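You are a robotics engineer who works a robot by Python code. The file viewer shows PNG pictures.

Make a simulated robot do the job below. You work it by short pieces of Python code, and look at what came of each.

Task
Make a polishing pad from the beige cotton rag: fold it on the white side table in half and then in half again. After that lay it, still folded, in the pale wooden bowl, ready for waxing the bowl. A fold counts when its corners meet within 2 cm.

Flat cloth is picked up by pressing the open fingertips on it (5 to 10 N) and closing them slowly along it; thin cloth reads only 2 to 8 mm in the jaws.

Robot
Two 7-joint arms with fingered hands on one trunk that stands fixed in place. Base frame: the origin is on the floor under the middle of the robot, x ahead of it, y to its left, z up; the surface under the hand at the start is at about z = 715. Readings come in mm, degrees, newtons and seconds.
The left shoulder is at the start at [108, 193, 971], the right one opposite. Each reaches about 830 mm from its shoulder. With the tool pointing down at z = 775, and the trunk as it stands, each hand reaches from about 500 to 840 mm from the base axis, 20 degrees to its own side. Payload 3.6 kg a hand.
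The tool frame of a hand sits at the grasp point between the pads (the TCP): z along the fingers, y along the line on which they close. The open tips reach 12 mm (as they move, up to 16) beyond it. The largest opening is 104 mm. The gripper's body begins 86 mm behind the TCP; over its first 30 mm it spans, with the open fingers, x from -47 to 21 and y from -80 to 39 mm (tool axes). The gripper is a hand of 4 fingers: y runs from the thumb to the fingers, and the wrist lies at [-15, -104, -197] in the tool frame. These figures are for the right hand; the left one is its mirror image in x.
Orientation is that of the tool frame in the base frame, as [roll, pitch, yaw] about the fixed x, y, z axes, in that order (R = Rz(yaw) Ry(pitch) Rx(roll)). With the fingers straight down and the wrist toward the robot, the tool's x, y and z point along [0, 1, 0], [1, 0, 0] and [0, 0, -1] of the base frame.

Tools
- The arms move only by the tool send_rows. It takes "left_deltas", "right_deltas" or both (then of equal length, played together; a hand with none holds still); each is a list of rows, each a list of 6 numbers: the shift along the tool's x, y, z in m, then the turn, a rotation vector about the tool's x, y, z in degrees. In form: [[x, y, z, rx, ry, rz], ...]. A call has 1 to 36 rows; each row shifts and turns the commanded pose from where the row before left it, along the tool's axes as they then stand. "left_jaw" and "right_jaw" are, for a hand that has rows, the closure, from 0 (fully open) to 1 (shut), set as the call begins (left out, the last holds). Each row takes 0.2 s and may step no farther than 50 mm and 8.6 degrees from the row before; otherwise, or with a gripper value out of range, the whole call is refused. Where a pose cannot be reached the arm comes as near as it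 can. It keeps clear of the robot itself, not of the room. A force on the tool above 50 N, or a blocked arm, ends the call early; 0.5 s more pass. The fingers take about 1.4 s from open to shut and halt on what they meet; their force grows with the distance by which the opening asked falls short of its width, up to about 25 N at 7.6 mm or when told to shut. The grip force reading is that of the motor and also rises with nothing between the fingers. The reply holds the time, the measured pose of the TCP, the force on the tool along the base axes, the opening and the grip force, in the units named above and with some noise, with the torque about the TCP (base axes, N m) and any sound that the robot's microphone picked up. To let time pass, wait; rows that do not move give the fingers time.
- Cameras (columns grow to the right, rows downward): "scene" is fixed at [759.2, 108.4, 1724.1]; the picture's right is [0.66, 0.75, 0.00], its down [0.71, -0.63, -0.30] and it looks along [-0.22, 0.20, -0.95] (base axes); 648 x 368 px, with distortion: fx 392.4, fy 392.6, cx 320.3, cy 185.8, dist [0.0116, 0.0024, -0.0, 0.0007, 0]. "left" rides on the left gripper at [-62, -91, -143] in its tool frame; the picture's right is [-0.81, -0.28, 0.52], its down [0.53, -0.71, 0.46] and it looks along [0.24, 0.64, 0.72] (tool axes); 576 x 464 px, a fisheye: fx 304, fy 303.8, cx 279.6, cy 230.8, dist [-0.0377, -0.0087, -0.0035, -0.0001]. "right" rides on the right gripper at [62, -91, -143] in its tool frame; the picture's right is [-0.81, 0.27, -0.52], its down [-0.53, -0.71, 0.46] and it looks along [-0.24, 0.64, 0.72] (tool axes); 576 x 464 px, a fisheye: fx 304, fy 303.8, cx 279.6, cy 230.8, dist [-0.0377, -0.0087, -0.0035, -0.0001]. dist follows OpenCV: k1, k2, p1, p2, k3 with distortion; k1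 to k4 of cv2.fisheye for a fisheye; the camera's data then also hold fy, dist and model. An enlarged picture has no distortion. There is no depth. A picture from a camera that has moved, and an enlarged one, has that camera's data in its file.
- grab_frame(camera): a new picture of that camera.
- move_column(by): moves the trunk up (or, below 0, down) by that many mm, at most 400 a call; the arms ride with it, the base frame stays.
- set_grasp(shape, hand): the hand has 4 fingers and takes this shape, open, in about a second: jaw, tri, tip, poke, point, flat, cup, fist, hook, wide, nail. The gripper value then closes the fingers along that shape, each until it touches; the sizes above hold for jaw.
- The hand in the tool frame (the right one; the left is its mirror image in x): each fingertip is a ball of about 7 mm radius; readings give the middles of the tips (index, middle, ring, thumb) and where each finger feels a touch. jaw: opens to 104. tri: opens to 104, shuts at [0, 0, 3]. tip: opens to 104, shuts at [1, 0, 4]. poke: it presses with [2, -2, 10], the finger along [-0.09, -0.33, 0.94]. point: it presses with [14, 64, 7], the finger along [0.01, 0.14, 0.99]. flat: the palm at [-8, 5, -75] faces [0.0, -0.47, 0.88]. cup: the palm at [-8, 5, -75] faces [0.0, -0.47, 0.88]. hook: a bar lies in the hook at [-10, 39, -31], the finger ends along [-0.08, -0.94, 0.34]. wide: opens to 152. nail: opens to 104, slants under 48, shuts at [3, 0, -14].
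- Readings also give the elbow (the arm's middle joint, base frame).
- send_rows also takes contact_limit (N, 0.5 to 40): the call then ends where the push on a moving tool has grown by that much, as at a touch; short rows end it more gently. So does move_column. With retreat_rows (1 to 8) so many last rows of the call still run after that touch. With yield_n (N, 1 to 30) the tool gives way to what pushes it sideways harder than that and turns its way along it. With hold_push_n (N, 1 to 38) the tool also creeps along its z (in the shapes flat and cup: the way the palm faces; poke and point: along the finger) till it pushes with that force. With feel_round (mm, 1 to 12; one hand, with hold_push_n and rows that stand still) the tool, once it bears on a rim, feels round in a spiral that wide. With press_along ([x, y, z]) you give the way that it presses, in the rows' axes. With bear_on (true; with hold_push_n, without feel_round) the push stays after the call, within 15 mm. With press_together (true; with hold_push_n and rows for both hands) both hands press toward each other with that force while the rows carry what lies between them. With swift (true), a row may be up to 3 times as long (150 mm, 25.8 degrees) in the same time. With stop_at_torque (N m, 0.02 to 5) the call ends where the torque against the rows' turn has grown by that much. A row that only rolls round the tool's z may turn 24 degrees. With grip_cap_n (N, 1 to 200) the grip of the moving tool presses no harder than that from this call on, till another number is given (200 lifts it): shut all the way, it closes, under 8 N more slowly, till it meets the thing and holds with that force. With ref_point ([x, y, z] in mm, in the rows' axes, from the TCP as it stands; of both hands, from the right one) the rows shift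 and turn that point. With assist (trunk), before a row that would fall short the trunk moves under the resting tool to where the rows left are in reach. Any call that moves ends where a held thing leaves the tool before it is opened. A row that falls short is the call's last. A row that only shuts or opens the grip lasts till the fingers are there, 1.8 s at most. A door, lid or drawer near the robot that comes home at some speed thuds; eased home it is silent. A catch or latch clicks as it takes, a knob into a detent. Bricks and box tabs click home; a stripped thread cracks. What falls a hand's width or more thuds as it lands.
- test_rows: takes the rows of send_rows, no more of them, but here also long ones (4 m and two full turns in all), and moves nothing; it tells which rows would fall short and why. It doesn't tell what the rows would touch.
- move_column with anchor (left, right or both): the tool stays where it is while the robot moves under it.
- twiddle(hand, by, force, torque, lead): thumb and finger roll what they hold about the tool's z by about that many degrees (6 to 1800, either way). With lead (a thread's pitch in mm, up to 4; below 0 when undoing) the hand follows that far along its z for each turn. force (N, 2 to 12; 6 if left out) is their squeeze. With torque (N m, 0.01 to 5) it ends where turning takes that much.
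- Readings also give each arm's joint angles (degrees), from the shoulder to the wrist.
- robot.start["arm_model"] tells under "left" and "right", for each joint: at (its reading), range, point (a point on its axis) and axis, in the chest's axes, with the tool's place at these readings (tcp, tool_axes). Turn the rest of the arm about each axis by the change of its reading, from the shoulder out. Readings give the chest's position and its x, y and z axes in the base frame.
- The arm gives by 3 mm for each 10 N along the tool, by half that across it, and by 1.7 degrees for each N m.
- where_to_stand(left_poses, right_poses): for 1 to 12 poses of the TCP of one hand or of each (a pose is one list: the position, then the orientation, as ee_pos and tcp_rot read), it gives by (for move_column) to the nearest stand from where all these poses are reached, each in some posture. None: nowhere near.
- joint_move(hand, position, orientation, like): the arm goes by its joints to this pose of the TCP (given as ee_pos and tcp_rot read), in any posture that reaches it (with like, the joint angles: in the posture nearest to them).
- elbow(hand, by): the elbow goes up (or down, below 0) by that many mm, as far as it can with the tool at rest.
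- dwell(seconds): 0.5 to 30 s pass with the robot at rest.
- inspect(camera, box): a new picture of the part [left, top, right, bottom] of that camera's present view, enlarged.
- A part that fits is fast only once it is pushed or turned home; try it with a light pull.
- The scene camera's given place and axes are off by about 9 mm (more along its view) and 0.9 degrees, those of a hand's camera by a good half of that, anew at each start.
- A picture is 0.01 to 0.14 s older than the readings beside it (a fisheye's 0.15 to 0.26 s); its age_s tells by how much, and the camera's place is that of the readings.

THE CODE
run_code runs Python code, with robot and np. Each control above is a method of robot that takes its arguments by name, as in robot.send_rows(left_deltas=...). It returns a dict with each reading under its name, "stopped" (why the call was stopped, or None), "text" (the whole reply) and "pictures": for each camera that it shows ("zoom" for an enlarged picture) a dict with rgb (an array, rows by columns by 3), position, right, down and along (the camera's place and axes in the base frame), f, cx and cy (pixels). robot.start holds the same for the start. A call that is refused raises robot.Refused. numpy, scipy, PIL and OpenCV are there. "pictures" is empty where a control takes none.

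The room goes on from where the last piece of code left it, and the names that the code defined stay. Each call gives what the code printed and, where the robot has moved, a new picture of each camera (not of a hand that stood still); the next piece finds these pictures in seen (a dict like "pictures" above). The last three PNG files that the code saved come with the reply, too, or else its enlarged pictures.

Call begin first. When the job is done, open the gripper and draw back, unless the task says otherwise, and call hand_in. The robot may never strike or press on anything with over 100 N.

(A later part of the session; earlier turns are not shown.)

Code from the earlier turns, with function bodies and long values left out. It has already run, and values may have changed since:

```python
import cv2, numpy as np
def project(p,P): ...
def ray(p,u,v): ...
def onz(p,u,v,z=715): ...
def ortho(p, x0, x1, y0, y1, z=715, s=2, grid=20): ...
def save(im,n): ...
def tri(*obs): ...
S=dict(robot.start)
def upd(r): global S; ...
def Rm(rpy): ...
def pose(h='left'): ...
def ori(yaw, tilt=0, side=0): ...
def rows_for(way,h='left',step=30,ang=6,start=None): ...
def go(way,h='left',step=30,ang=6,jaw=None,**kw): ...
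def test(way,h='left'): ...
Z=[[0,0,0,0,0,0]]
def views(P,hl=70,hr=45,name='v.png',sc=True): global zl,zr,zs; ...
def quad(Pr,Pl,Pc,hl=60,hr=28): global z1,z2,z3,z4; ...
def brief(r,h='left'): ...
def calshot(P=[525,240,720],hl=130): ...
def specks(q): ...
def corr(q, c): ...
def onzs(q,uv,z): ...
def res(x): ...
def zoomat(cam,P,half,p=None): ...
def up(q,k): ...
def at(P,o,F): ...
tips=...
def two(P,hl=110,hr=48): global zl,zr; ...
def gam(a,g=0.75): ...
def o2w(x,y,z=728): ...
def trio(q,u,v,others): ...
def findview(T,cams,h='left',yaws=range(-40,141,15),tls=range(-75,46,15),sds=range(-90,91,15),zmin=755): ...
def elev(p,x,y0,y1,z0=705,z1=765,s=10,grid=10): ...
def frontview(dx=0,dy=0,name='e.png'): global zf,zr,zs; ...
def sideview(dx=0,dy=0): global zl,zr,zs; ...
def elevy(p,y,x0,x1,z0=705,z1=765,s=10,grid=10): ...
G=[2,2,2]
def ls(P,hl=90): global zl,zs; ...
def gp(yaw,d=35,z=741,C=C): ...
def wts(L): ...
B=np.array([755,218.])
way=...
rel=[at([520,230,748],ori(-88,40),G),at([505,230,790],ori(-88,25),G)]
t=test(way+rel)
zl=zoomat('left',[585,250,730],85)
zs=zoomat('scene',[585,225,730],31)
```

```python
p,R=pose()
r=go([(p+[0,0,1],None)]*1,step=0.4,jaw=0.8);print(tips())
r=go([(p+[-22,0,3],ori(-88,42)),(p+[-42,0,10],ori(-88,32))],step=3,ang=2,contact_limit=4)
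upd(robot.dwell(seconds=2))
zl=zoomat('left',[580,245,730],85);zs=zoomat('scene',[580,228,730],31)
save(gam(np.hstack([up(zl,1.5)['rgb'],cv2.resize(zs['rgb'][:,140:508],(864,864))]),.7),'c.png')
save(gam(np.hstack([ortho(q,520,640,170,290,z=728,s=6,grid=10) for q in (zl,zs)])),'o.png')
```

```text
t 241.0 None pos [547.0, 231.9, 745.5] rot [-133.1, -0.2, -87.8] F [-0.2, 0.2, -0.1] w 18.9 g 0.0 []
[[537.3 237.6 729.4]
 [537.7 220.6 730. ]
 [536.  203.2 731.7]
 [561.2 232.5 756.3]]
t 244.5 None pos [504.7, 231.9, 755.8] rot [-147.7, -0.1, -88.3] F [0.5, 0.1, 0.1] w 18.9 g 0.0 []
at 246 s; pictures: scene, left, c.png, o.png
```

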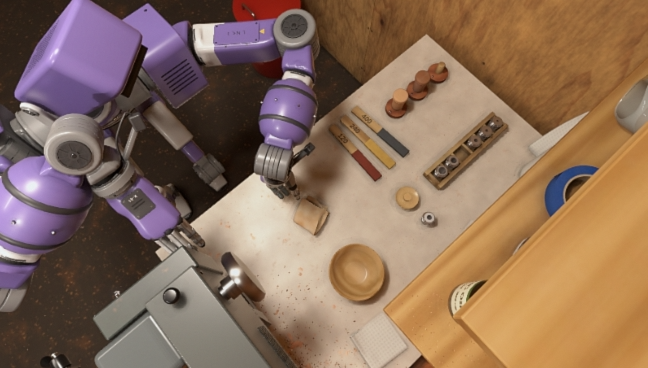

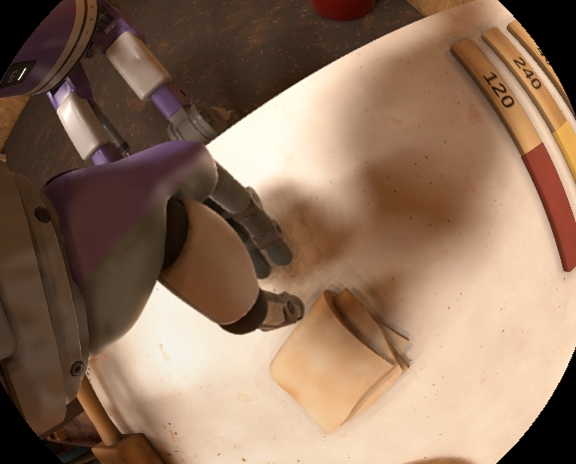

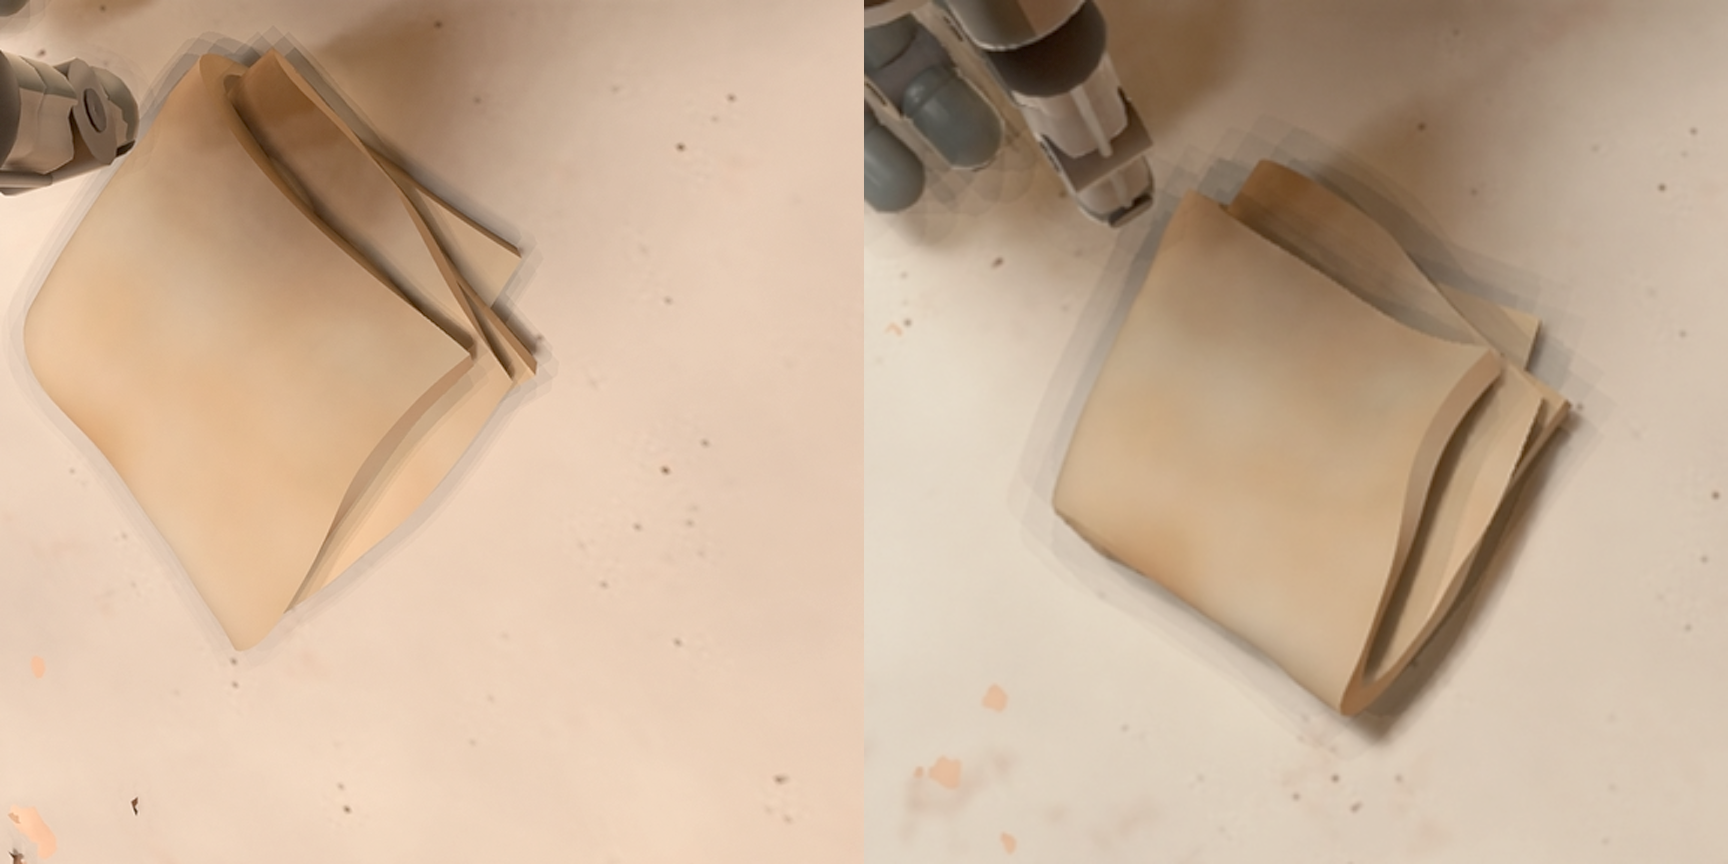

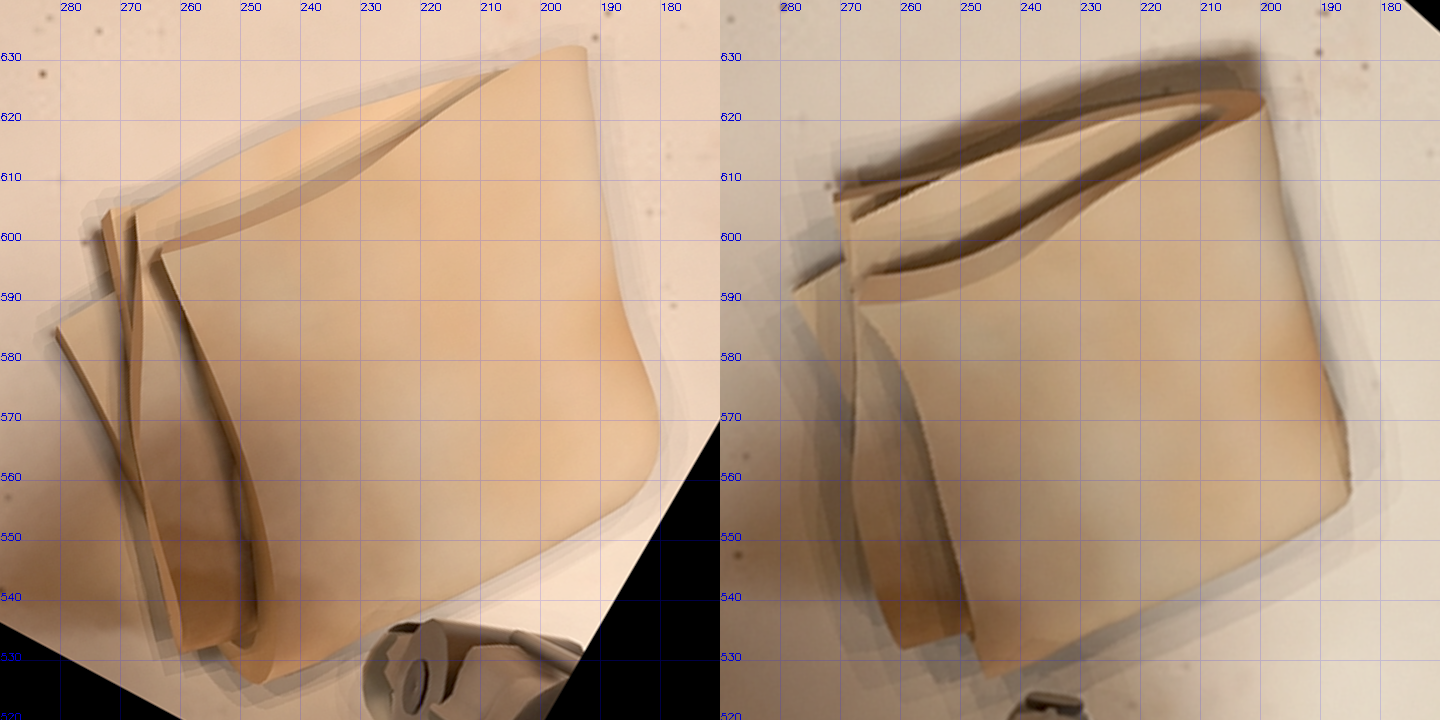

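```python
a1=up(zl,1.5)
zs_=dict(zs)
def sp(u,v): return (140+(u-864)*368/864,v*zs['rgb'].shape[0]/864)
for n,l,s_ in [('top',(470,356),(1493,355)),('in-up',(515,381),(1541,399)),('in-low',(536,376),(1565,402)),('bottom',(521,257),(1538,320)),('upfold',(243,650),(1347,714))]:
    print(n,tri((a1,*l),(zs,*sp(*s_))))
way=[([505,232,800],ori(-88,20)),([530,270,830],ori(-40,0)),([560,300,830],ori(5,0)),([660,300,800],ori(0,-40))]
t=test(way);print(t.split('\n')[0])
if 'every row' in t:
    go(way,step=15,ang=5);upd(robot.dwell(seconds=0.5))
    zl=zoomat('left',[578,250,728],70);print(zl['position'])
    save(elevy(zl,268,515,645,z1=775),'e.png')
```

```text
top (array([592.8, 264.7, 739.7]), [0.0, 0.0])
in-up (array([603.8, 267.8, 730. ]), [0.5, 0.5])
in-low (array([606.5, 271.3, 725.7]), [0.3, 0.3])
bottom (array([589.7, 279.9, 717.3]), [0.3, 0.3])
upfold (array([625.6, 199. , 738.8]), [0.1, 0.1])
left hand would fall short: row 7 (row 7: the arm is stretched; short by 34.0 mm and 14.0 degrees; no clear posture reaches the last pose from here; it does with the tool turned by [21.0, -16.0, 14.0] degrees about the base axes; with assist the robot looks for a place from which the rows are in reach)
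at 246 s; pictures: scene
```

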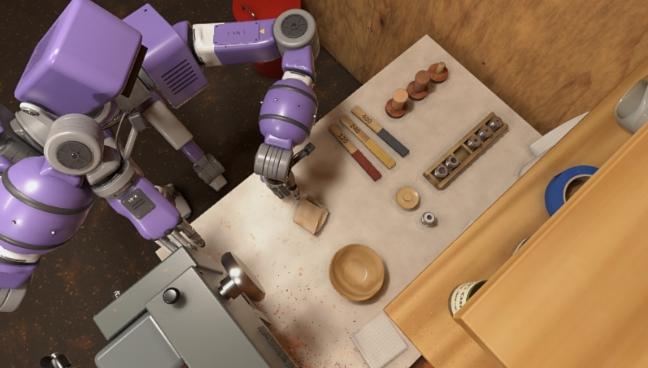

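```python
for P,o in [([640,290,795],ori(0,-40)),([630,270,800],ori(0,-42)),([630,290,795],ori(10,-40)),([615,300,795],ori(0,-35))]:
    way=[([505,232,800],ori(-88,20)),([530,270,830],ori(-40,0)),([560,300,830],ori(5,0)),(P,o)]
    t=test(way);print(t.split('\n')[0][:120])
    if 'every row' in t:break
if 'every row' in t:
    go(way,step=15,ang=5);upd(robot.dwell(seconds=0.5))
    zl=zoomat('left',[578,250,728],70);print(zl['position'])
    save(elevy(zl,268,515,645,z1=775),'e.png')
```

```text
left hand would fall short: row 7 (row 7: joint 2 at its end (1 is at the shoulder); short by 19.0 mm and 9.0 degrees; t
left hand would fall short: row 7 (row 7: joint 2, 5 at its end (1 is at the shoulder); short by 8.0 mm and 4.0 degrees;
every row is in reach
t 253.2 None pos [628.9, 290.2, 792.2] rot [139.8, 0.3, 10.2] F [0.2, -0.4, -0.6] w 18.9 g 0.1 []
[544.17694442 439.85897149 841.73293806]
at 254 s; pictures: scene, left, e.png
```

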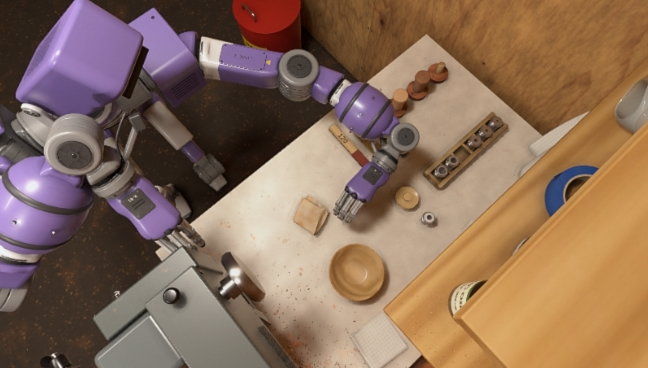

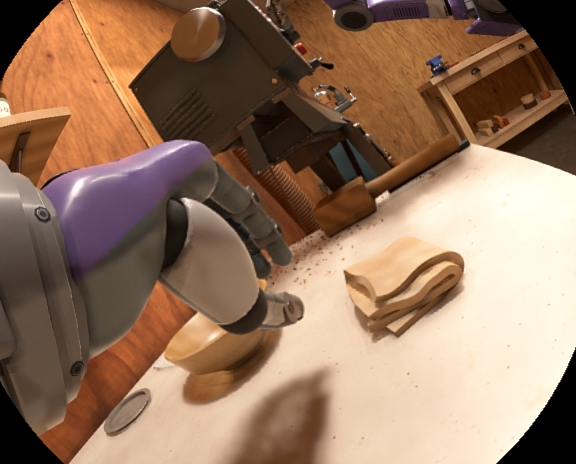

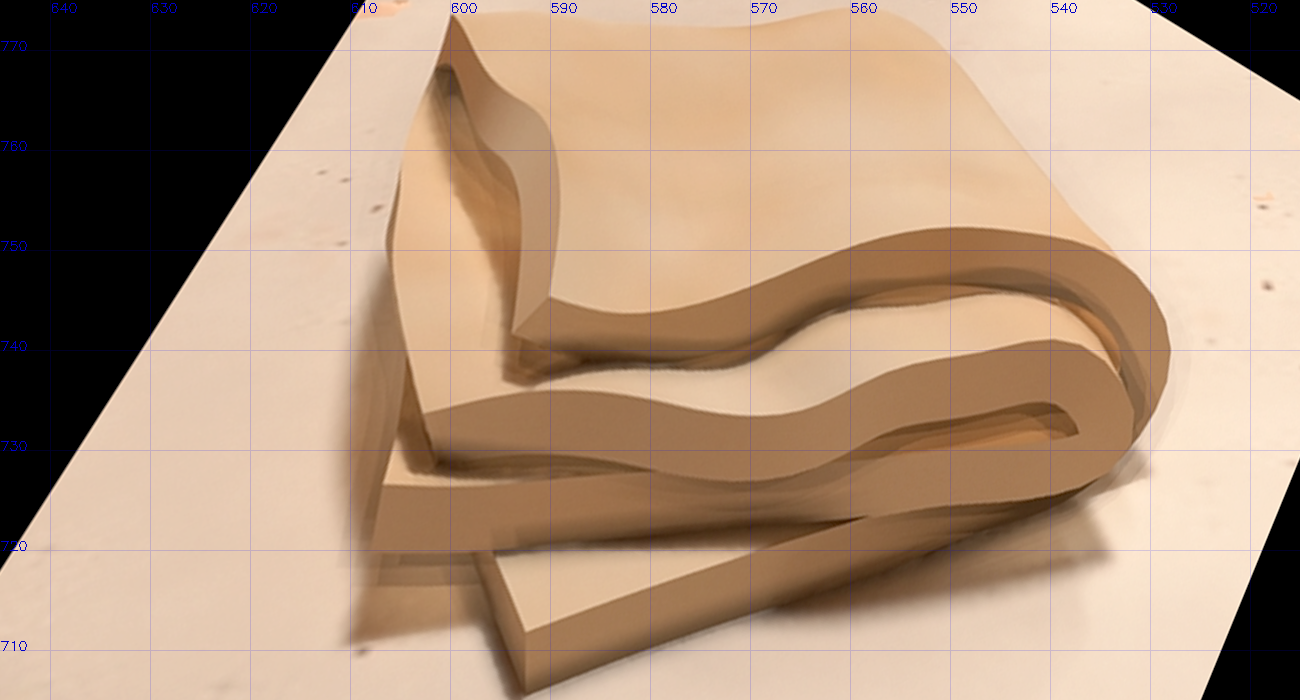

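```python
o=ori(112,12);F0=[3,59,4]
way=[([600,290,830],ori(20,-10)),at([560,250,820],ori(80,5),F0),at([547,232,775],o,F0)]
t=test(way+[at([547,232,730],o,F0)]);print(t.split('\n')[0])
if 'every row' in t:
    go(way,step=15,ang=5,jaw=0)
    go([at([547,232,757],o,F0)],step=5)
    r=go([at([547,232,728],o,F0)],step=2,contact_limit=4);print(tips())
    a=two([570,235,730],100,40)
    p,R=pose();go([(p+[0,0,22],None)],step=2);go([(p+[-25,10,55],ori(100,0))],step=10)
    upd(robot.dwell(seconds=1))
    zl=zoomat('left',[580,235,730],75);zs=zoomat('scene',[580,228,730],31);zr=zoomat('right',[580,228,730],35)
    save(gam(a),'v.png')
    save(gam(np.hstack([ortho(q,515,640,170,295,z=728,s=5,grid=10) for q in (zl,zr,zs)])),'o.png')
```

```text
every row is in reach
t 259.6 None pos [496.2, 208.6, 791.9] rot [-167.9, 0.1, 111.9] F [0.3, -0.9, 0.9] w 98.1 g 0.1 []
t 260.8 None pos [495.0, 207.8, 773.4] rot [-168.0, 0.1, 111.8] F [0.3, -0.3, 0.5] w 98.1 g 0.1 []
t 264.8 stopped in row 15 (left hand): the force on the tool changed by as much as was asked; the commanded pose now lies on the row's line, as far along as the tool got pos [496.0, 206.9, 749.5] rot [-168.6, -0.1, 111.7] F [0.0, 0.4, 1.5] w 98.0 g 0.1 []
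[[552.  222.8 734.7]
 [544.3 237.7 733.5]
 [540.3 255.2 737.2]
 [442.9 185.3 759.1]]
t 268.1 None pos [494.7, 207.2, 770.6] rot [-167.9, -0.2, 111.8] F [-0.5, 0.0, 0.2] w 97.9 g 0.0 []
t 269.8 None pos [470.6, 217.1, 803.9] rot [179.7, 0.0, 100.3] F [0.4, 0.2, 0.2] w 97.9 g 0.0 []
at 273 s; pictures: scene, left, v.png, o.png
```

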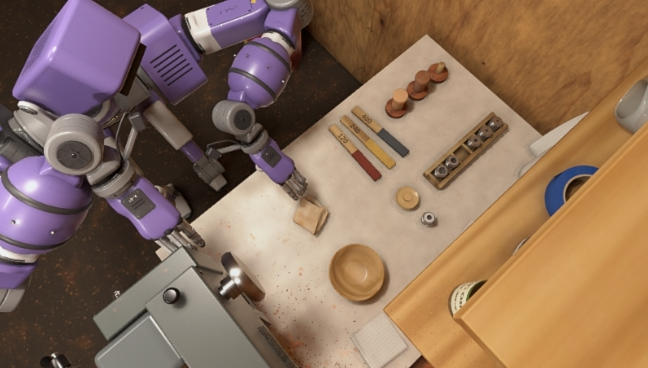

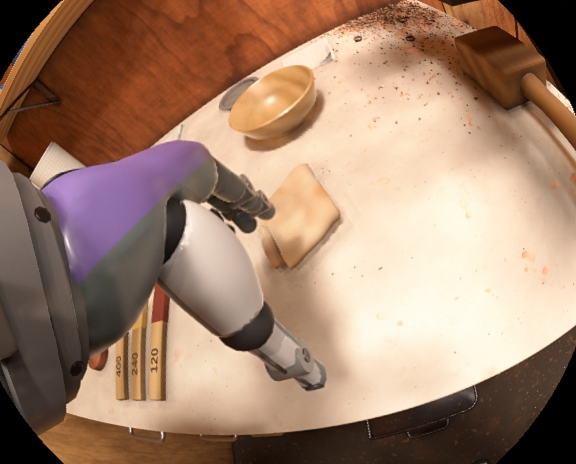

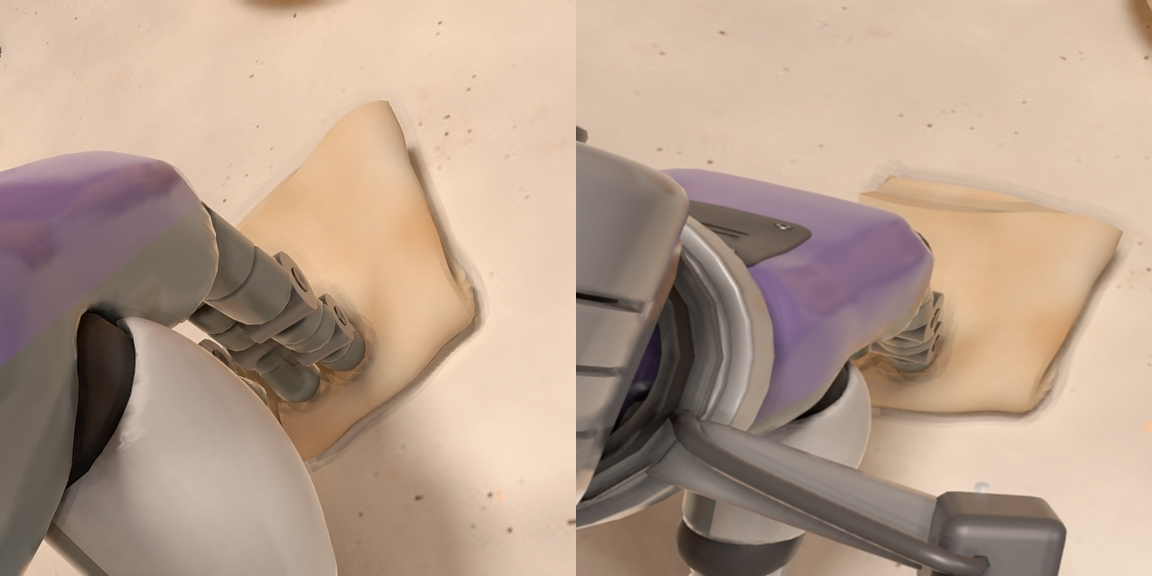

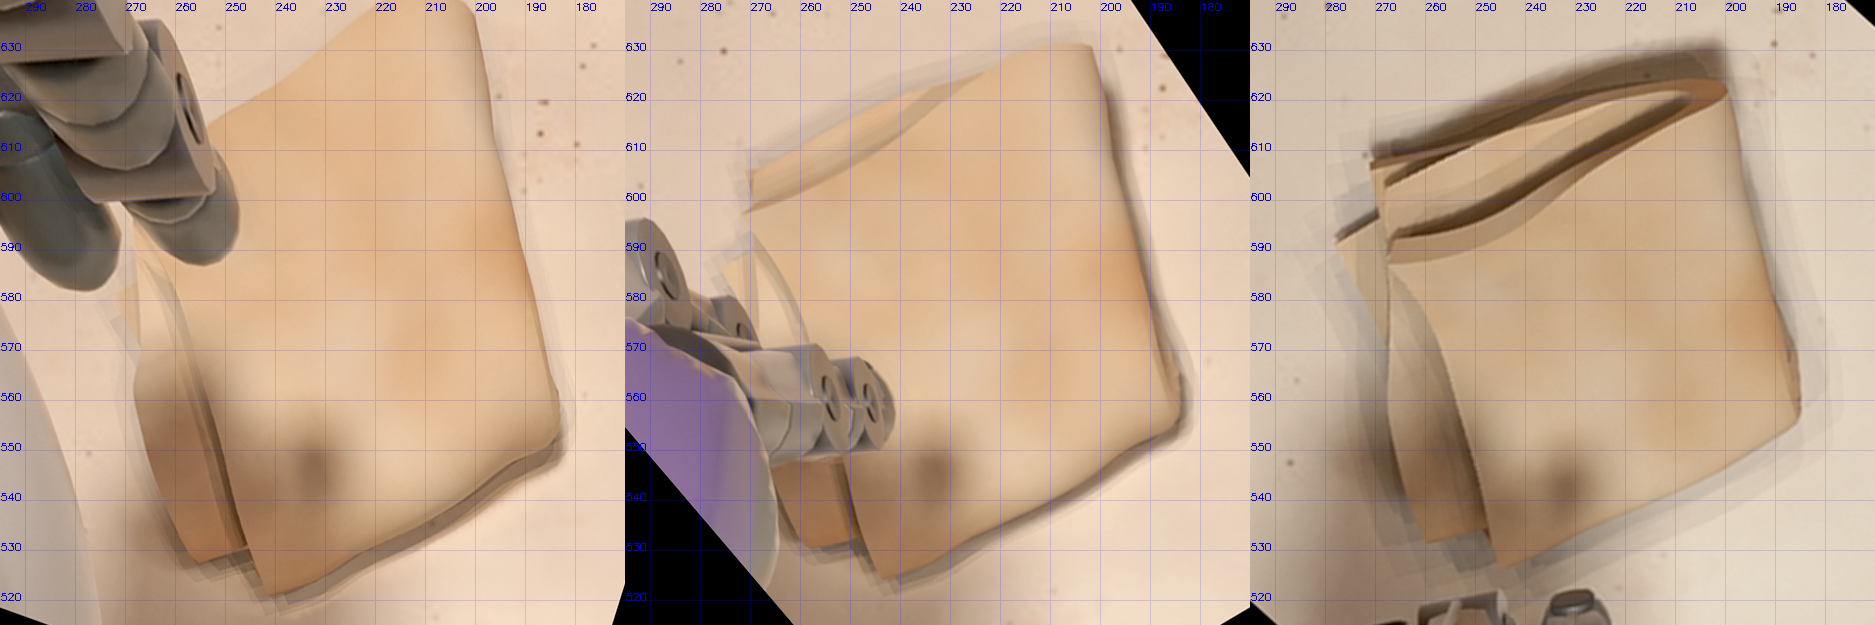

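```python
o=ori(110,-35);TH=[0,-22.5,3];n=np.array([np.cos(np.radians(20)),np.sin(np.radians(20)),0]);A=np.array([537,224,0.])
def th(d,z): return A+d*n+[0,0,z]
way=[at(th(-12,765),ori(110,-20),TH),at(th(-16,740),o,TH)]
t=test(way+[at(th(-16,723),o,TH),at(th(3,723),o,TH),at(th(10,790),ori(110,-40),TH)]);print(t.split('\n')[0])
if 'every row' in t:
    go(way,step=8,ang=4,jaw=0.7)
    r=go([at(th(-16,722.5),o,TH)],step=2,contact_limit=2);print(tips());print([l for l in r['text'].split('\n') if 'touch' in l])
    save(gam(two([555,225,732],100,38)),'v.png')
```

```text
every row is in reach
t 278.3 None pos [538.2, 224.3, 754.9] rot [145.2, 0.2, 109.7] F [0.1, 0.0, -0.2] w 33.2 g 0.0 []
t 280.9 stopped in row 9 (left hand): the force on the tool changed by as much as was asked; the commanded pose now lies on the row's line, as far along as the tool got pos [538.2, 225.0, 739.7] rot [144.9, 0.0, 110.3] F [0.2, -0.6, 2.3] w 30.9 g 0.1 [('left_touch', [None, None, None, [-5.1, -25.7, 11.8]])]
[[559.4 226.6 749.8]
 [554.8 242.3 750.5]
 [546.4 257.7 753. ]
 [522.  218.5 724.4]]
['left_touch: [-, -, -, [-5.1, -25.7, 11.8]]']
at 281 s; pictures: scene, left, v.png
```

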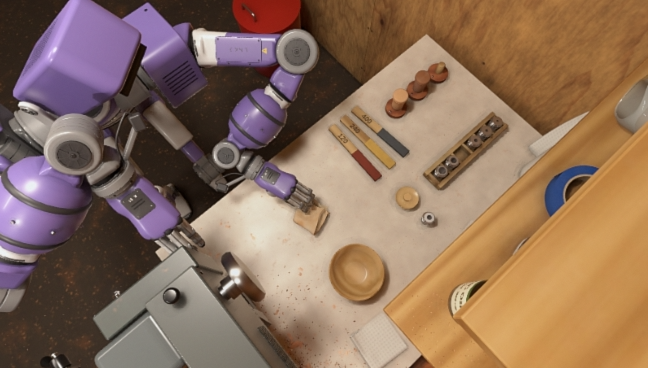

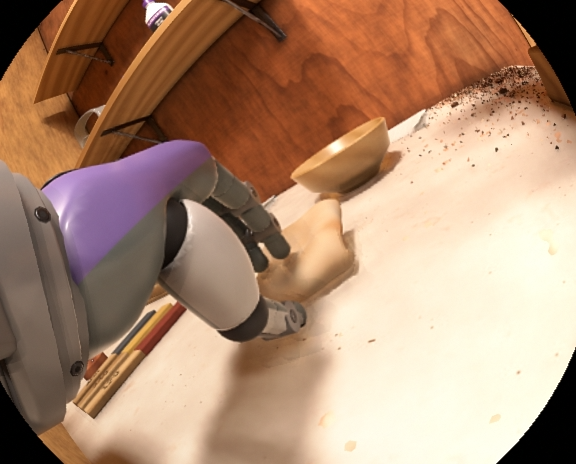

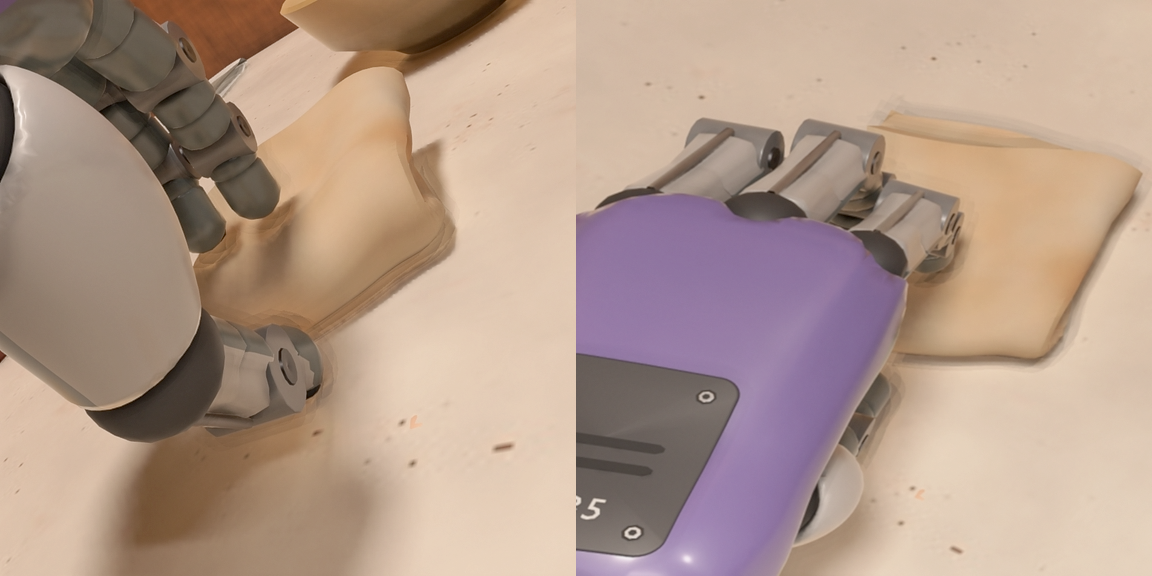

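```python
p,R=pose()
r=go([(p+[0,0,1.2],None),(p+[0,0,1.2]+n*16,None)],step=2.5,contact_limit=3);print(tips())
a=two([560,225,732],90,38)
zs=zoomat('scene',[580,228,730],31)
save(gam(a),'v.png');save(gam(ortho(zs,515,645,170,295,z=728,s=5,grid=10)),'o.png')
```

```text
t 282.9 None pos [552.7, 231.0, 741.7] rot [144.9, 0.0, 110.2] F [-0.2, -0.1, 0.1] w 32.5 g 0.0 []
[[573.9 232.5 751.8]
 [569.4 248.3 752.5]
 [561.  263.7 755. ]
 [536.2 225.  725.6]]
at 283 s; pictures: scene, left, v.png, o.png
```

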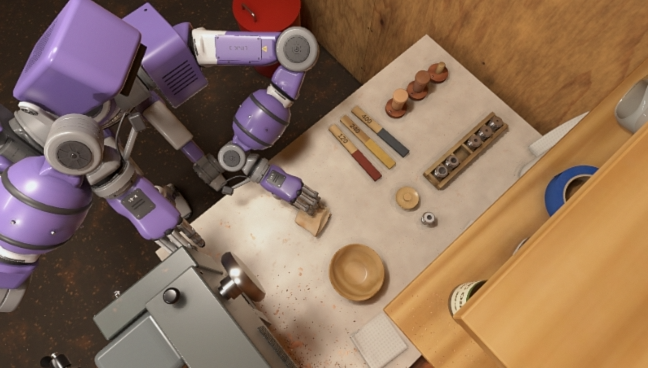

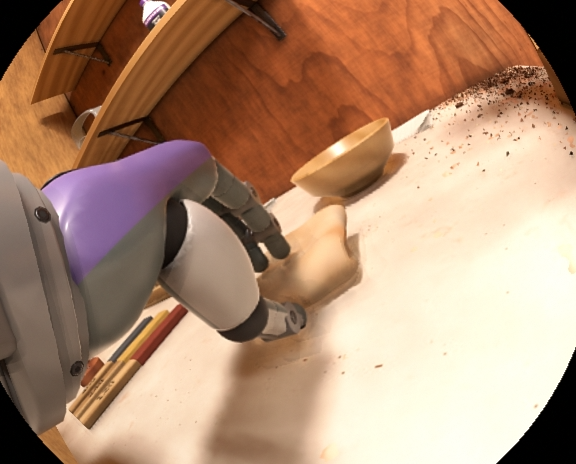

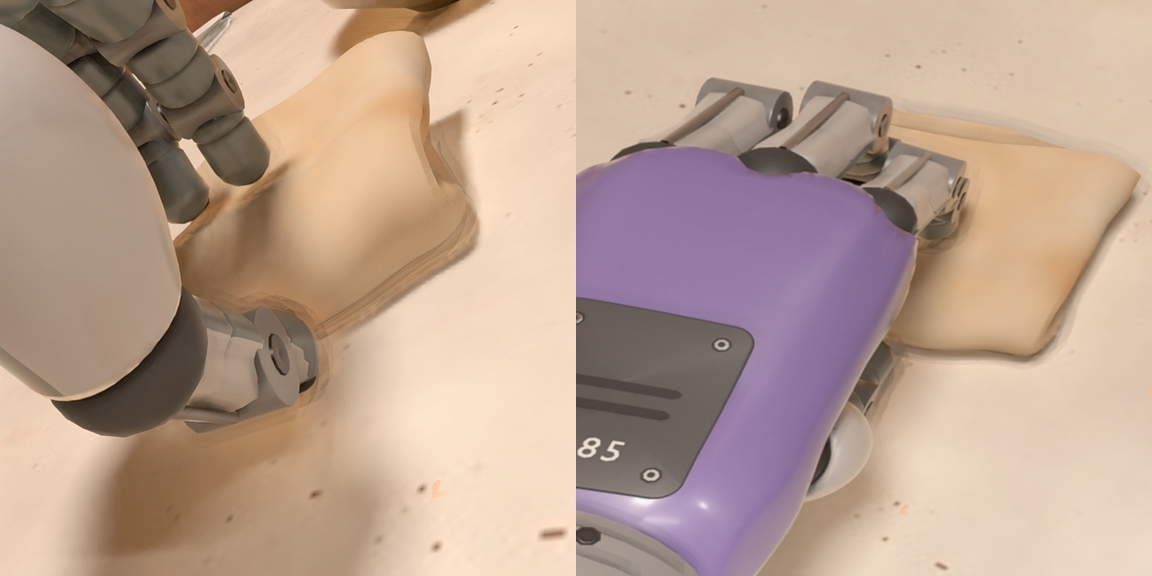

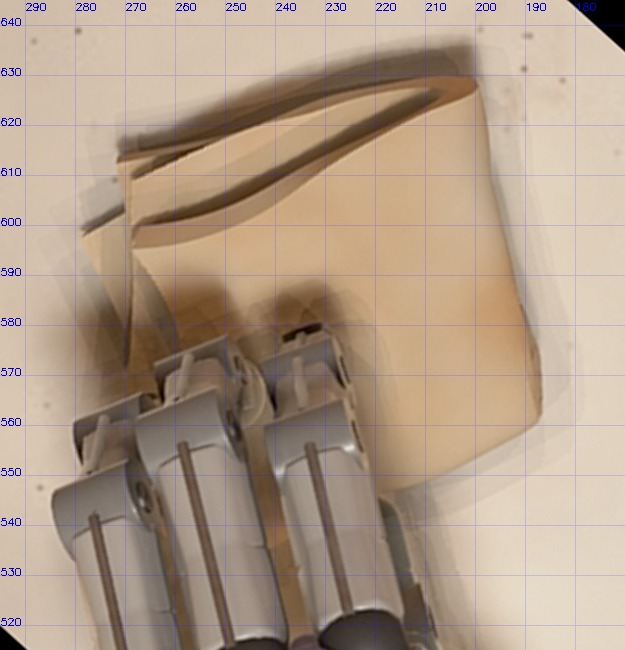

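```python
r=upd(robot.send_rows(left_deltas=Z*14,left_jaw=1.0,grip_cap_n=7));brief(r);print(r['left_fingertips'],tips())
a=two([560,225,732],90,38)
zs=zoomat('scene',[580,228,730],31)
save(gam(a),'v.png');save(gam(ortho(zs,515,645,170,295,z=728,s=5,grid=10)),'o.png')
```

```text
t 286.1 None pos [552.4, 231.0, 741.8] rot [144.8, 0.0, 110.3] F [-0.1, 0.4, -0.1] w 0.0 g 6.7 []
[[-6.0, 5.5, 5.0], [10.9, 6.3, 4.5], [28.4, -0.1, -0.9], [1.4, -9.9, 4.5]] [[561.4 227.9 740.9]
 [555.9 243.9 741.8]
 [542.  257.4 742.5]
 [546.8 230.4 732.4]]
at 286 s; pictures: scene, left, v.png, o.png
```

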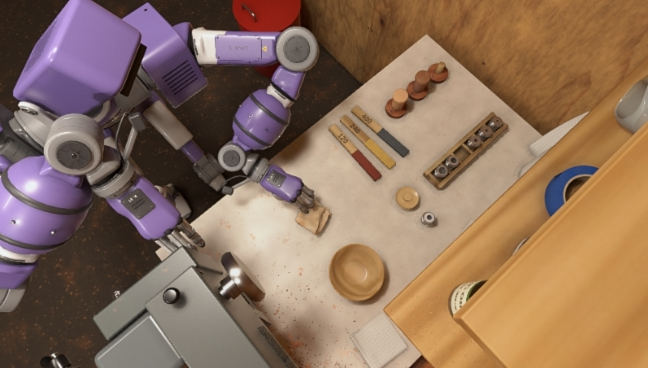

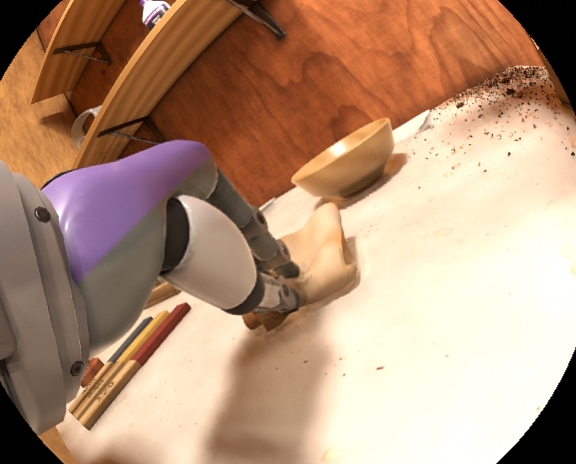

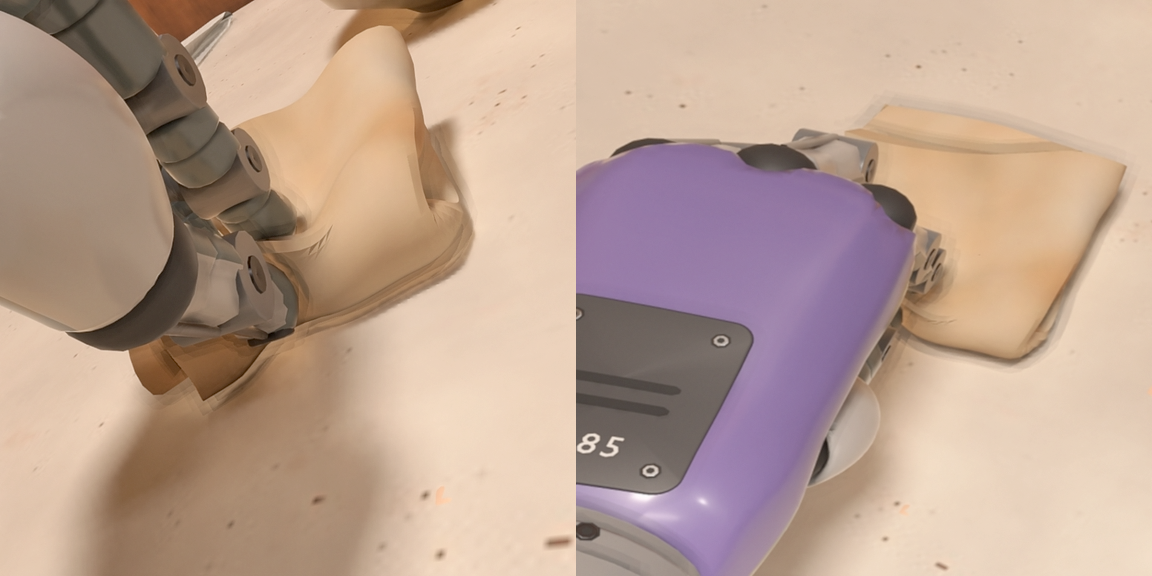

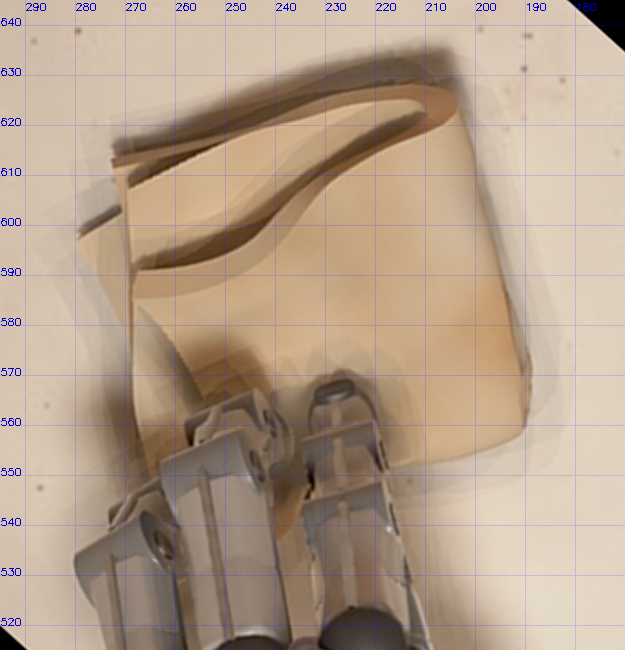

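```python
r=upd(robot.send_rows(left_deltas=Z*6,left_jaw=0.6));brief(r);print(tips())
upd(robot.dwell(seconds=1))
a=two([560,225,732],90,38)
zs=zoomat('scene',[580,228,730],31)
save(gam(a),'v.png');save(gam(ortho(zs,515,645,170,295,z=728,s=5,grid=10)),'o.png')
```

```text
t 288.4 None pos [554.1, 229.8, 743.9] rot [144.9, 0.0, 110.3] F [1.2, 1.3, 2.9] w 41.6 g 0.1 [('left_touch', [None, None, None, [-3.5, -31.7, 12.5]])]
[[580.1 233.5 756.9]
 [574.4 248.7 756.8]
 [565.  263.6 760.2]
 [534.5 222.4 726. ]]
at 289 s; pictures: scene, left, v.png, o.png
```

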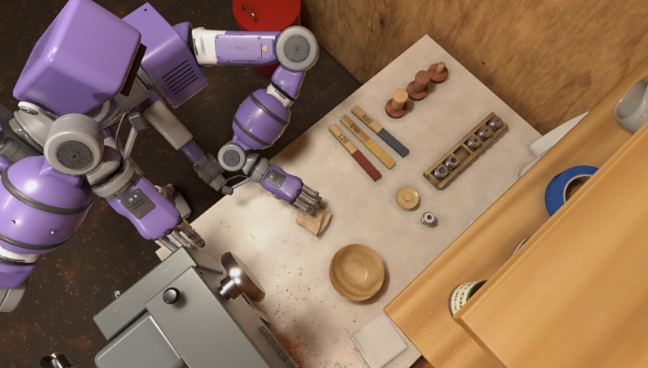

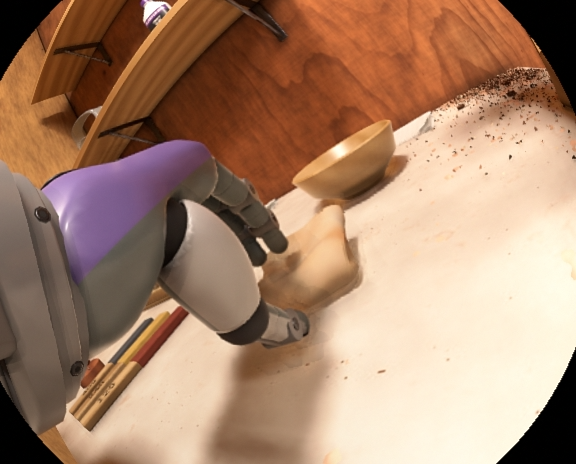

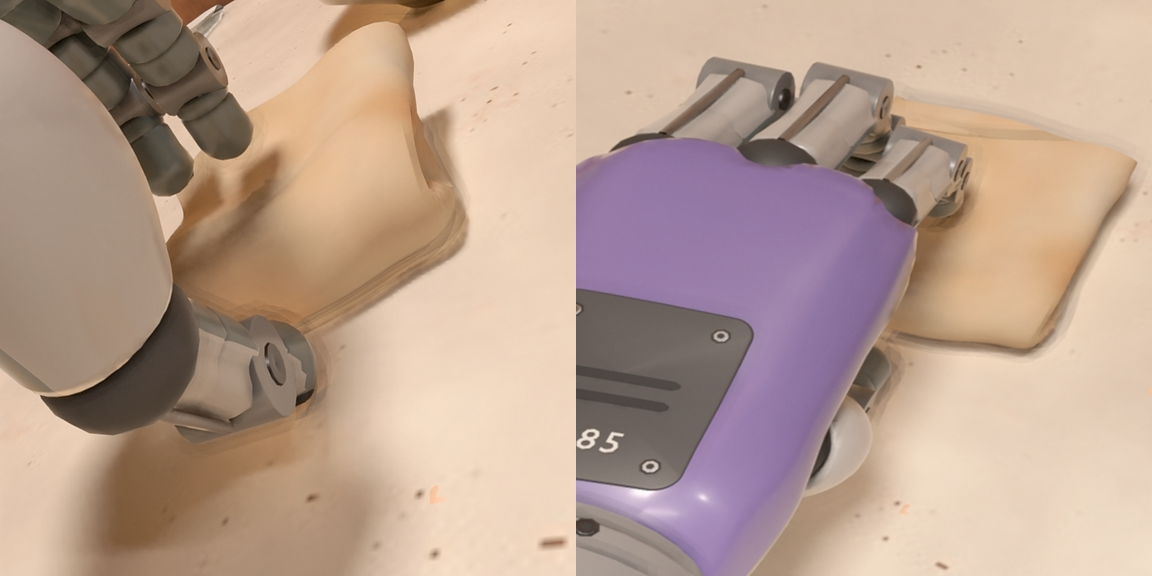

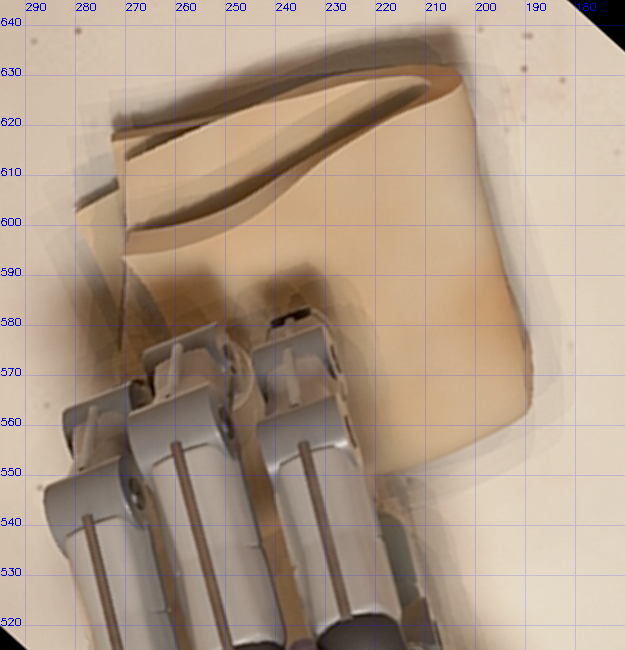

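```python
def top(cx=585,cy=232,cams=('scene',),z=728,name='o.png',w=65,s=5):
    global Q
    Q={c:zoomat(c,[cx,cy,z],{'scene':31,'right':35,'left':80}[c]) for c in cams}
    im=gam(np.hstack([ortho(q,cx-w,cx+w,cy-w,cy+w,z=z,s=s,grid=10) for q in Q.values()]))
    if name:save(im,name)
    return im
p,R=pose()
o=ori(105,12);F0=[3,59,4]
way=[(p+[-8,-3,25],None),(p+[-15,-5,45],ori(108,-10))]
go(way,step=6,ang=3)
go([at([566,238,780],o,F0),at([566,238,758],o,F0)],step=8,ang=4,jaw=0)
r=go([at([566,238,746],o,F0)],step=2,contact_limit=1.5);print(tips())
r=go([at([584,243,745],o,F0)],step=2);print(tips())
go([at([585,243,765],o,F0),at([545,235,790],ori(105,0),F0)],step=6,ang=4)
top(590,232,('scene','right'));
```

```text
t 292.7 None pos [539.6, 224.3, 786.2] rot [170.0, -0.3, 108.0] F [-0.3, 0.3, 0.6] w 41.8 g 0.1 []
t 294.9 None pos [511.8, 222.0, 775.2] rot [-168.3, 0.0, 104.8] F [0.5, 0.4, 0.7] w 97.4 g 0.1 []
t 296.8 None pos [510.3, 220.4, 762.2] rot [-168.0, 0.3, 104.8] F [0.1, 0.1, 0.0] w 97.4 g 0.0 []
[[565.8 228.6 747.9]
 [562.6 245.4 745.9]
 [558.9 261.1 749.4]
 [454.2 205.6 772.7]]
t 299.4 None pos [529.0, 225.3, 759.3] rot [-167.7, 0.0, 105.2] F [-0.1, 0.5, 1.0] w 97.4 g 0.1 []
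[[584.3 233.9 744.7]
 [581.  250.7 742.8]
 [577.3 266.4 746.4]
 [473.1 210.1 770.1]]
t 302.4 None pos [488.9, 217.1, 796.3] rot [179.8, 0.2, 105.2] F [-0.3, -0.7, -0.7] w 97.4 g 0.1 []
at 304 s; pictures: scene, left, o.png
```

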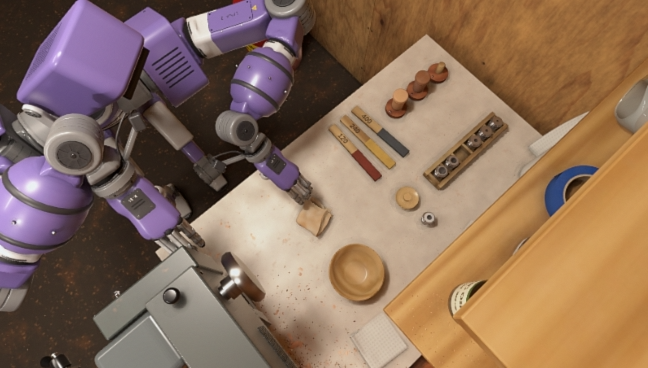

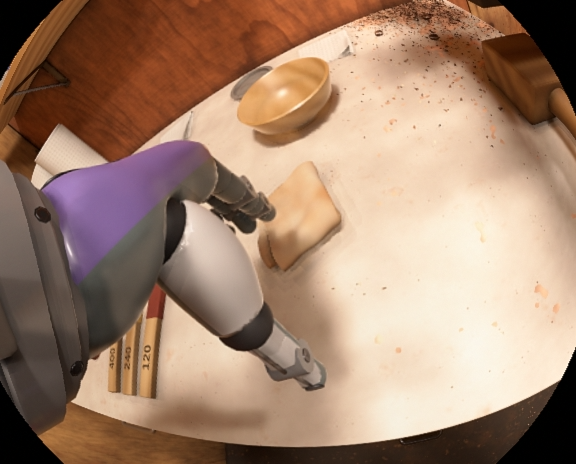

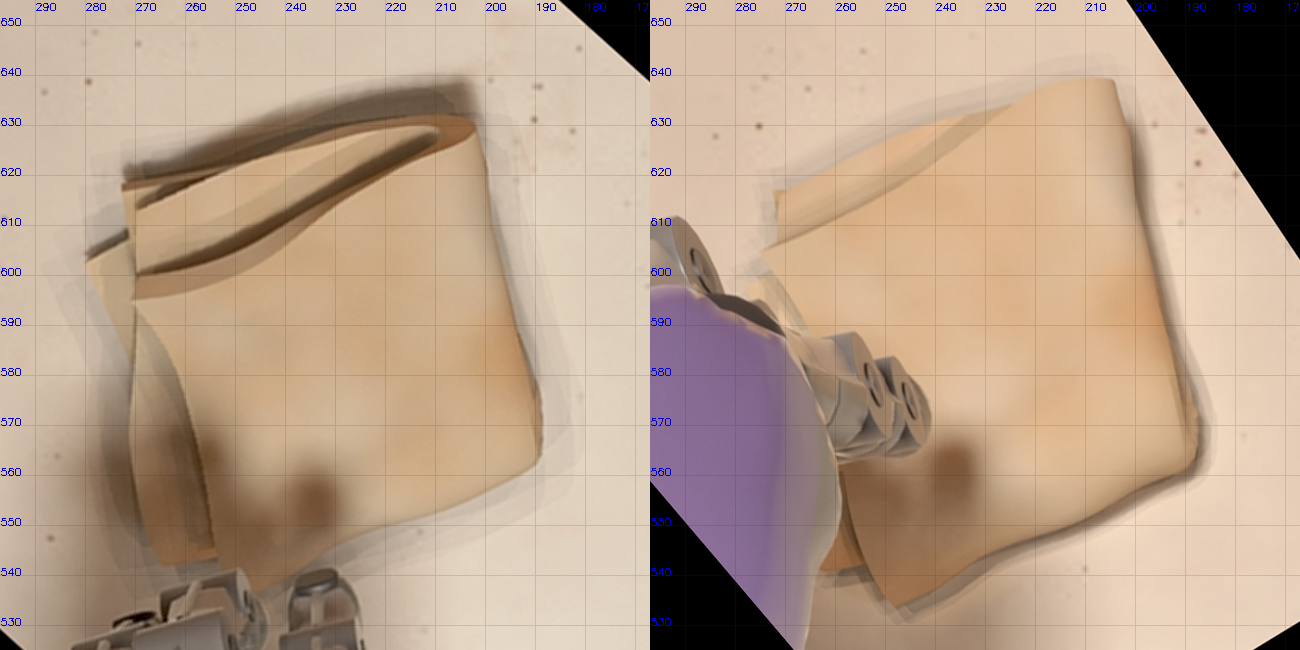

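```python
go([at([566,238,765],o,F0),at([566,238,752],o,F0)],step=8,ang=4)
r=go([at([566,238,740.5],o,F0)],step=2,contact_limit=1.5);print(tips())
p,R=pose()
r=go([(p+[12,3,0],None)],step=1.5);print(tips())
a=top(590,232,('scene','right'),name=None)
p,R=pose()
go([(p+[0,0,20],None),at([520,230,790],ori(105,0),F0)],step=6,ang=4)
b=top(590,232,('scene','right'),name=None);save(np.vstack([a,b]),'o.png')
```

```text
t 307.2 None pos [511.4, 218.7, 767.1] rot [-167.7, -0.4, 104.9] F [0.3, 1.0, -0.4] w 97.4 g 0.0 []
t 309.0 None pos [513.6, 219.6, 755.2] rot [-168.0, 0.1, 104.8] F [-0.2, 0.1, 1.1] w 97.4 g 0.0 []
[[569.1 227.8 740.9]
 [565.9 244.7 739. ]
 [562.2 260.4 742.5]
 [457.5 204.8 765.7]]
t 311.3 None pos [525.1, 224.2, 756.4] rot [-168.0, 0.0, 104.8] F [-0.2, 0.3, -1.0] w 97.3 g 0.0 []
[[580.6 232.4 742.1]
 [577.4 249.3 740.2]
 [573.7 265.  743.8]
 [469.  209.4 766.9]]
t 316.4 None pos [463.3, 210.6, 793.8] rot [179.8, 0.1, 105.2] F [-0.1, -1.0, 1.1] w 97.3 g 0.0 []
at 318 s; pictures: scene, left, o.png
```

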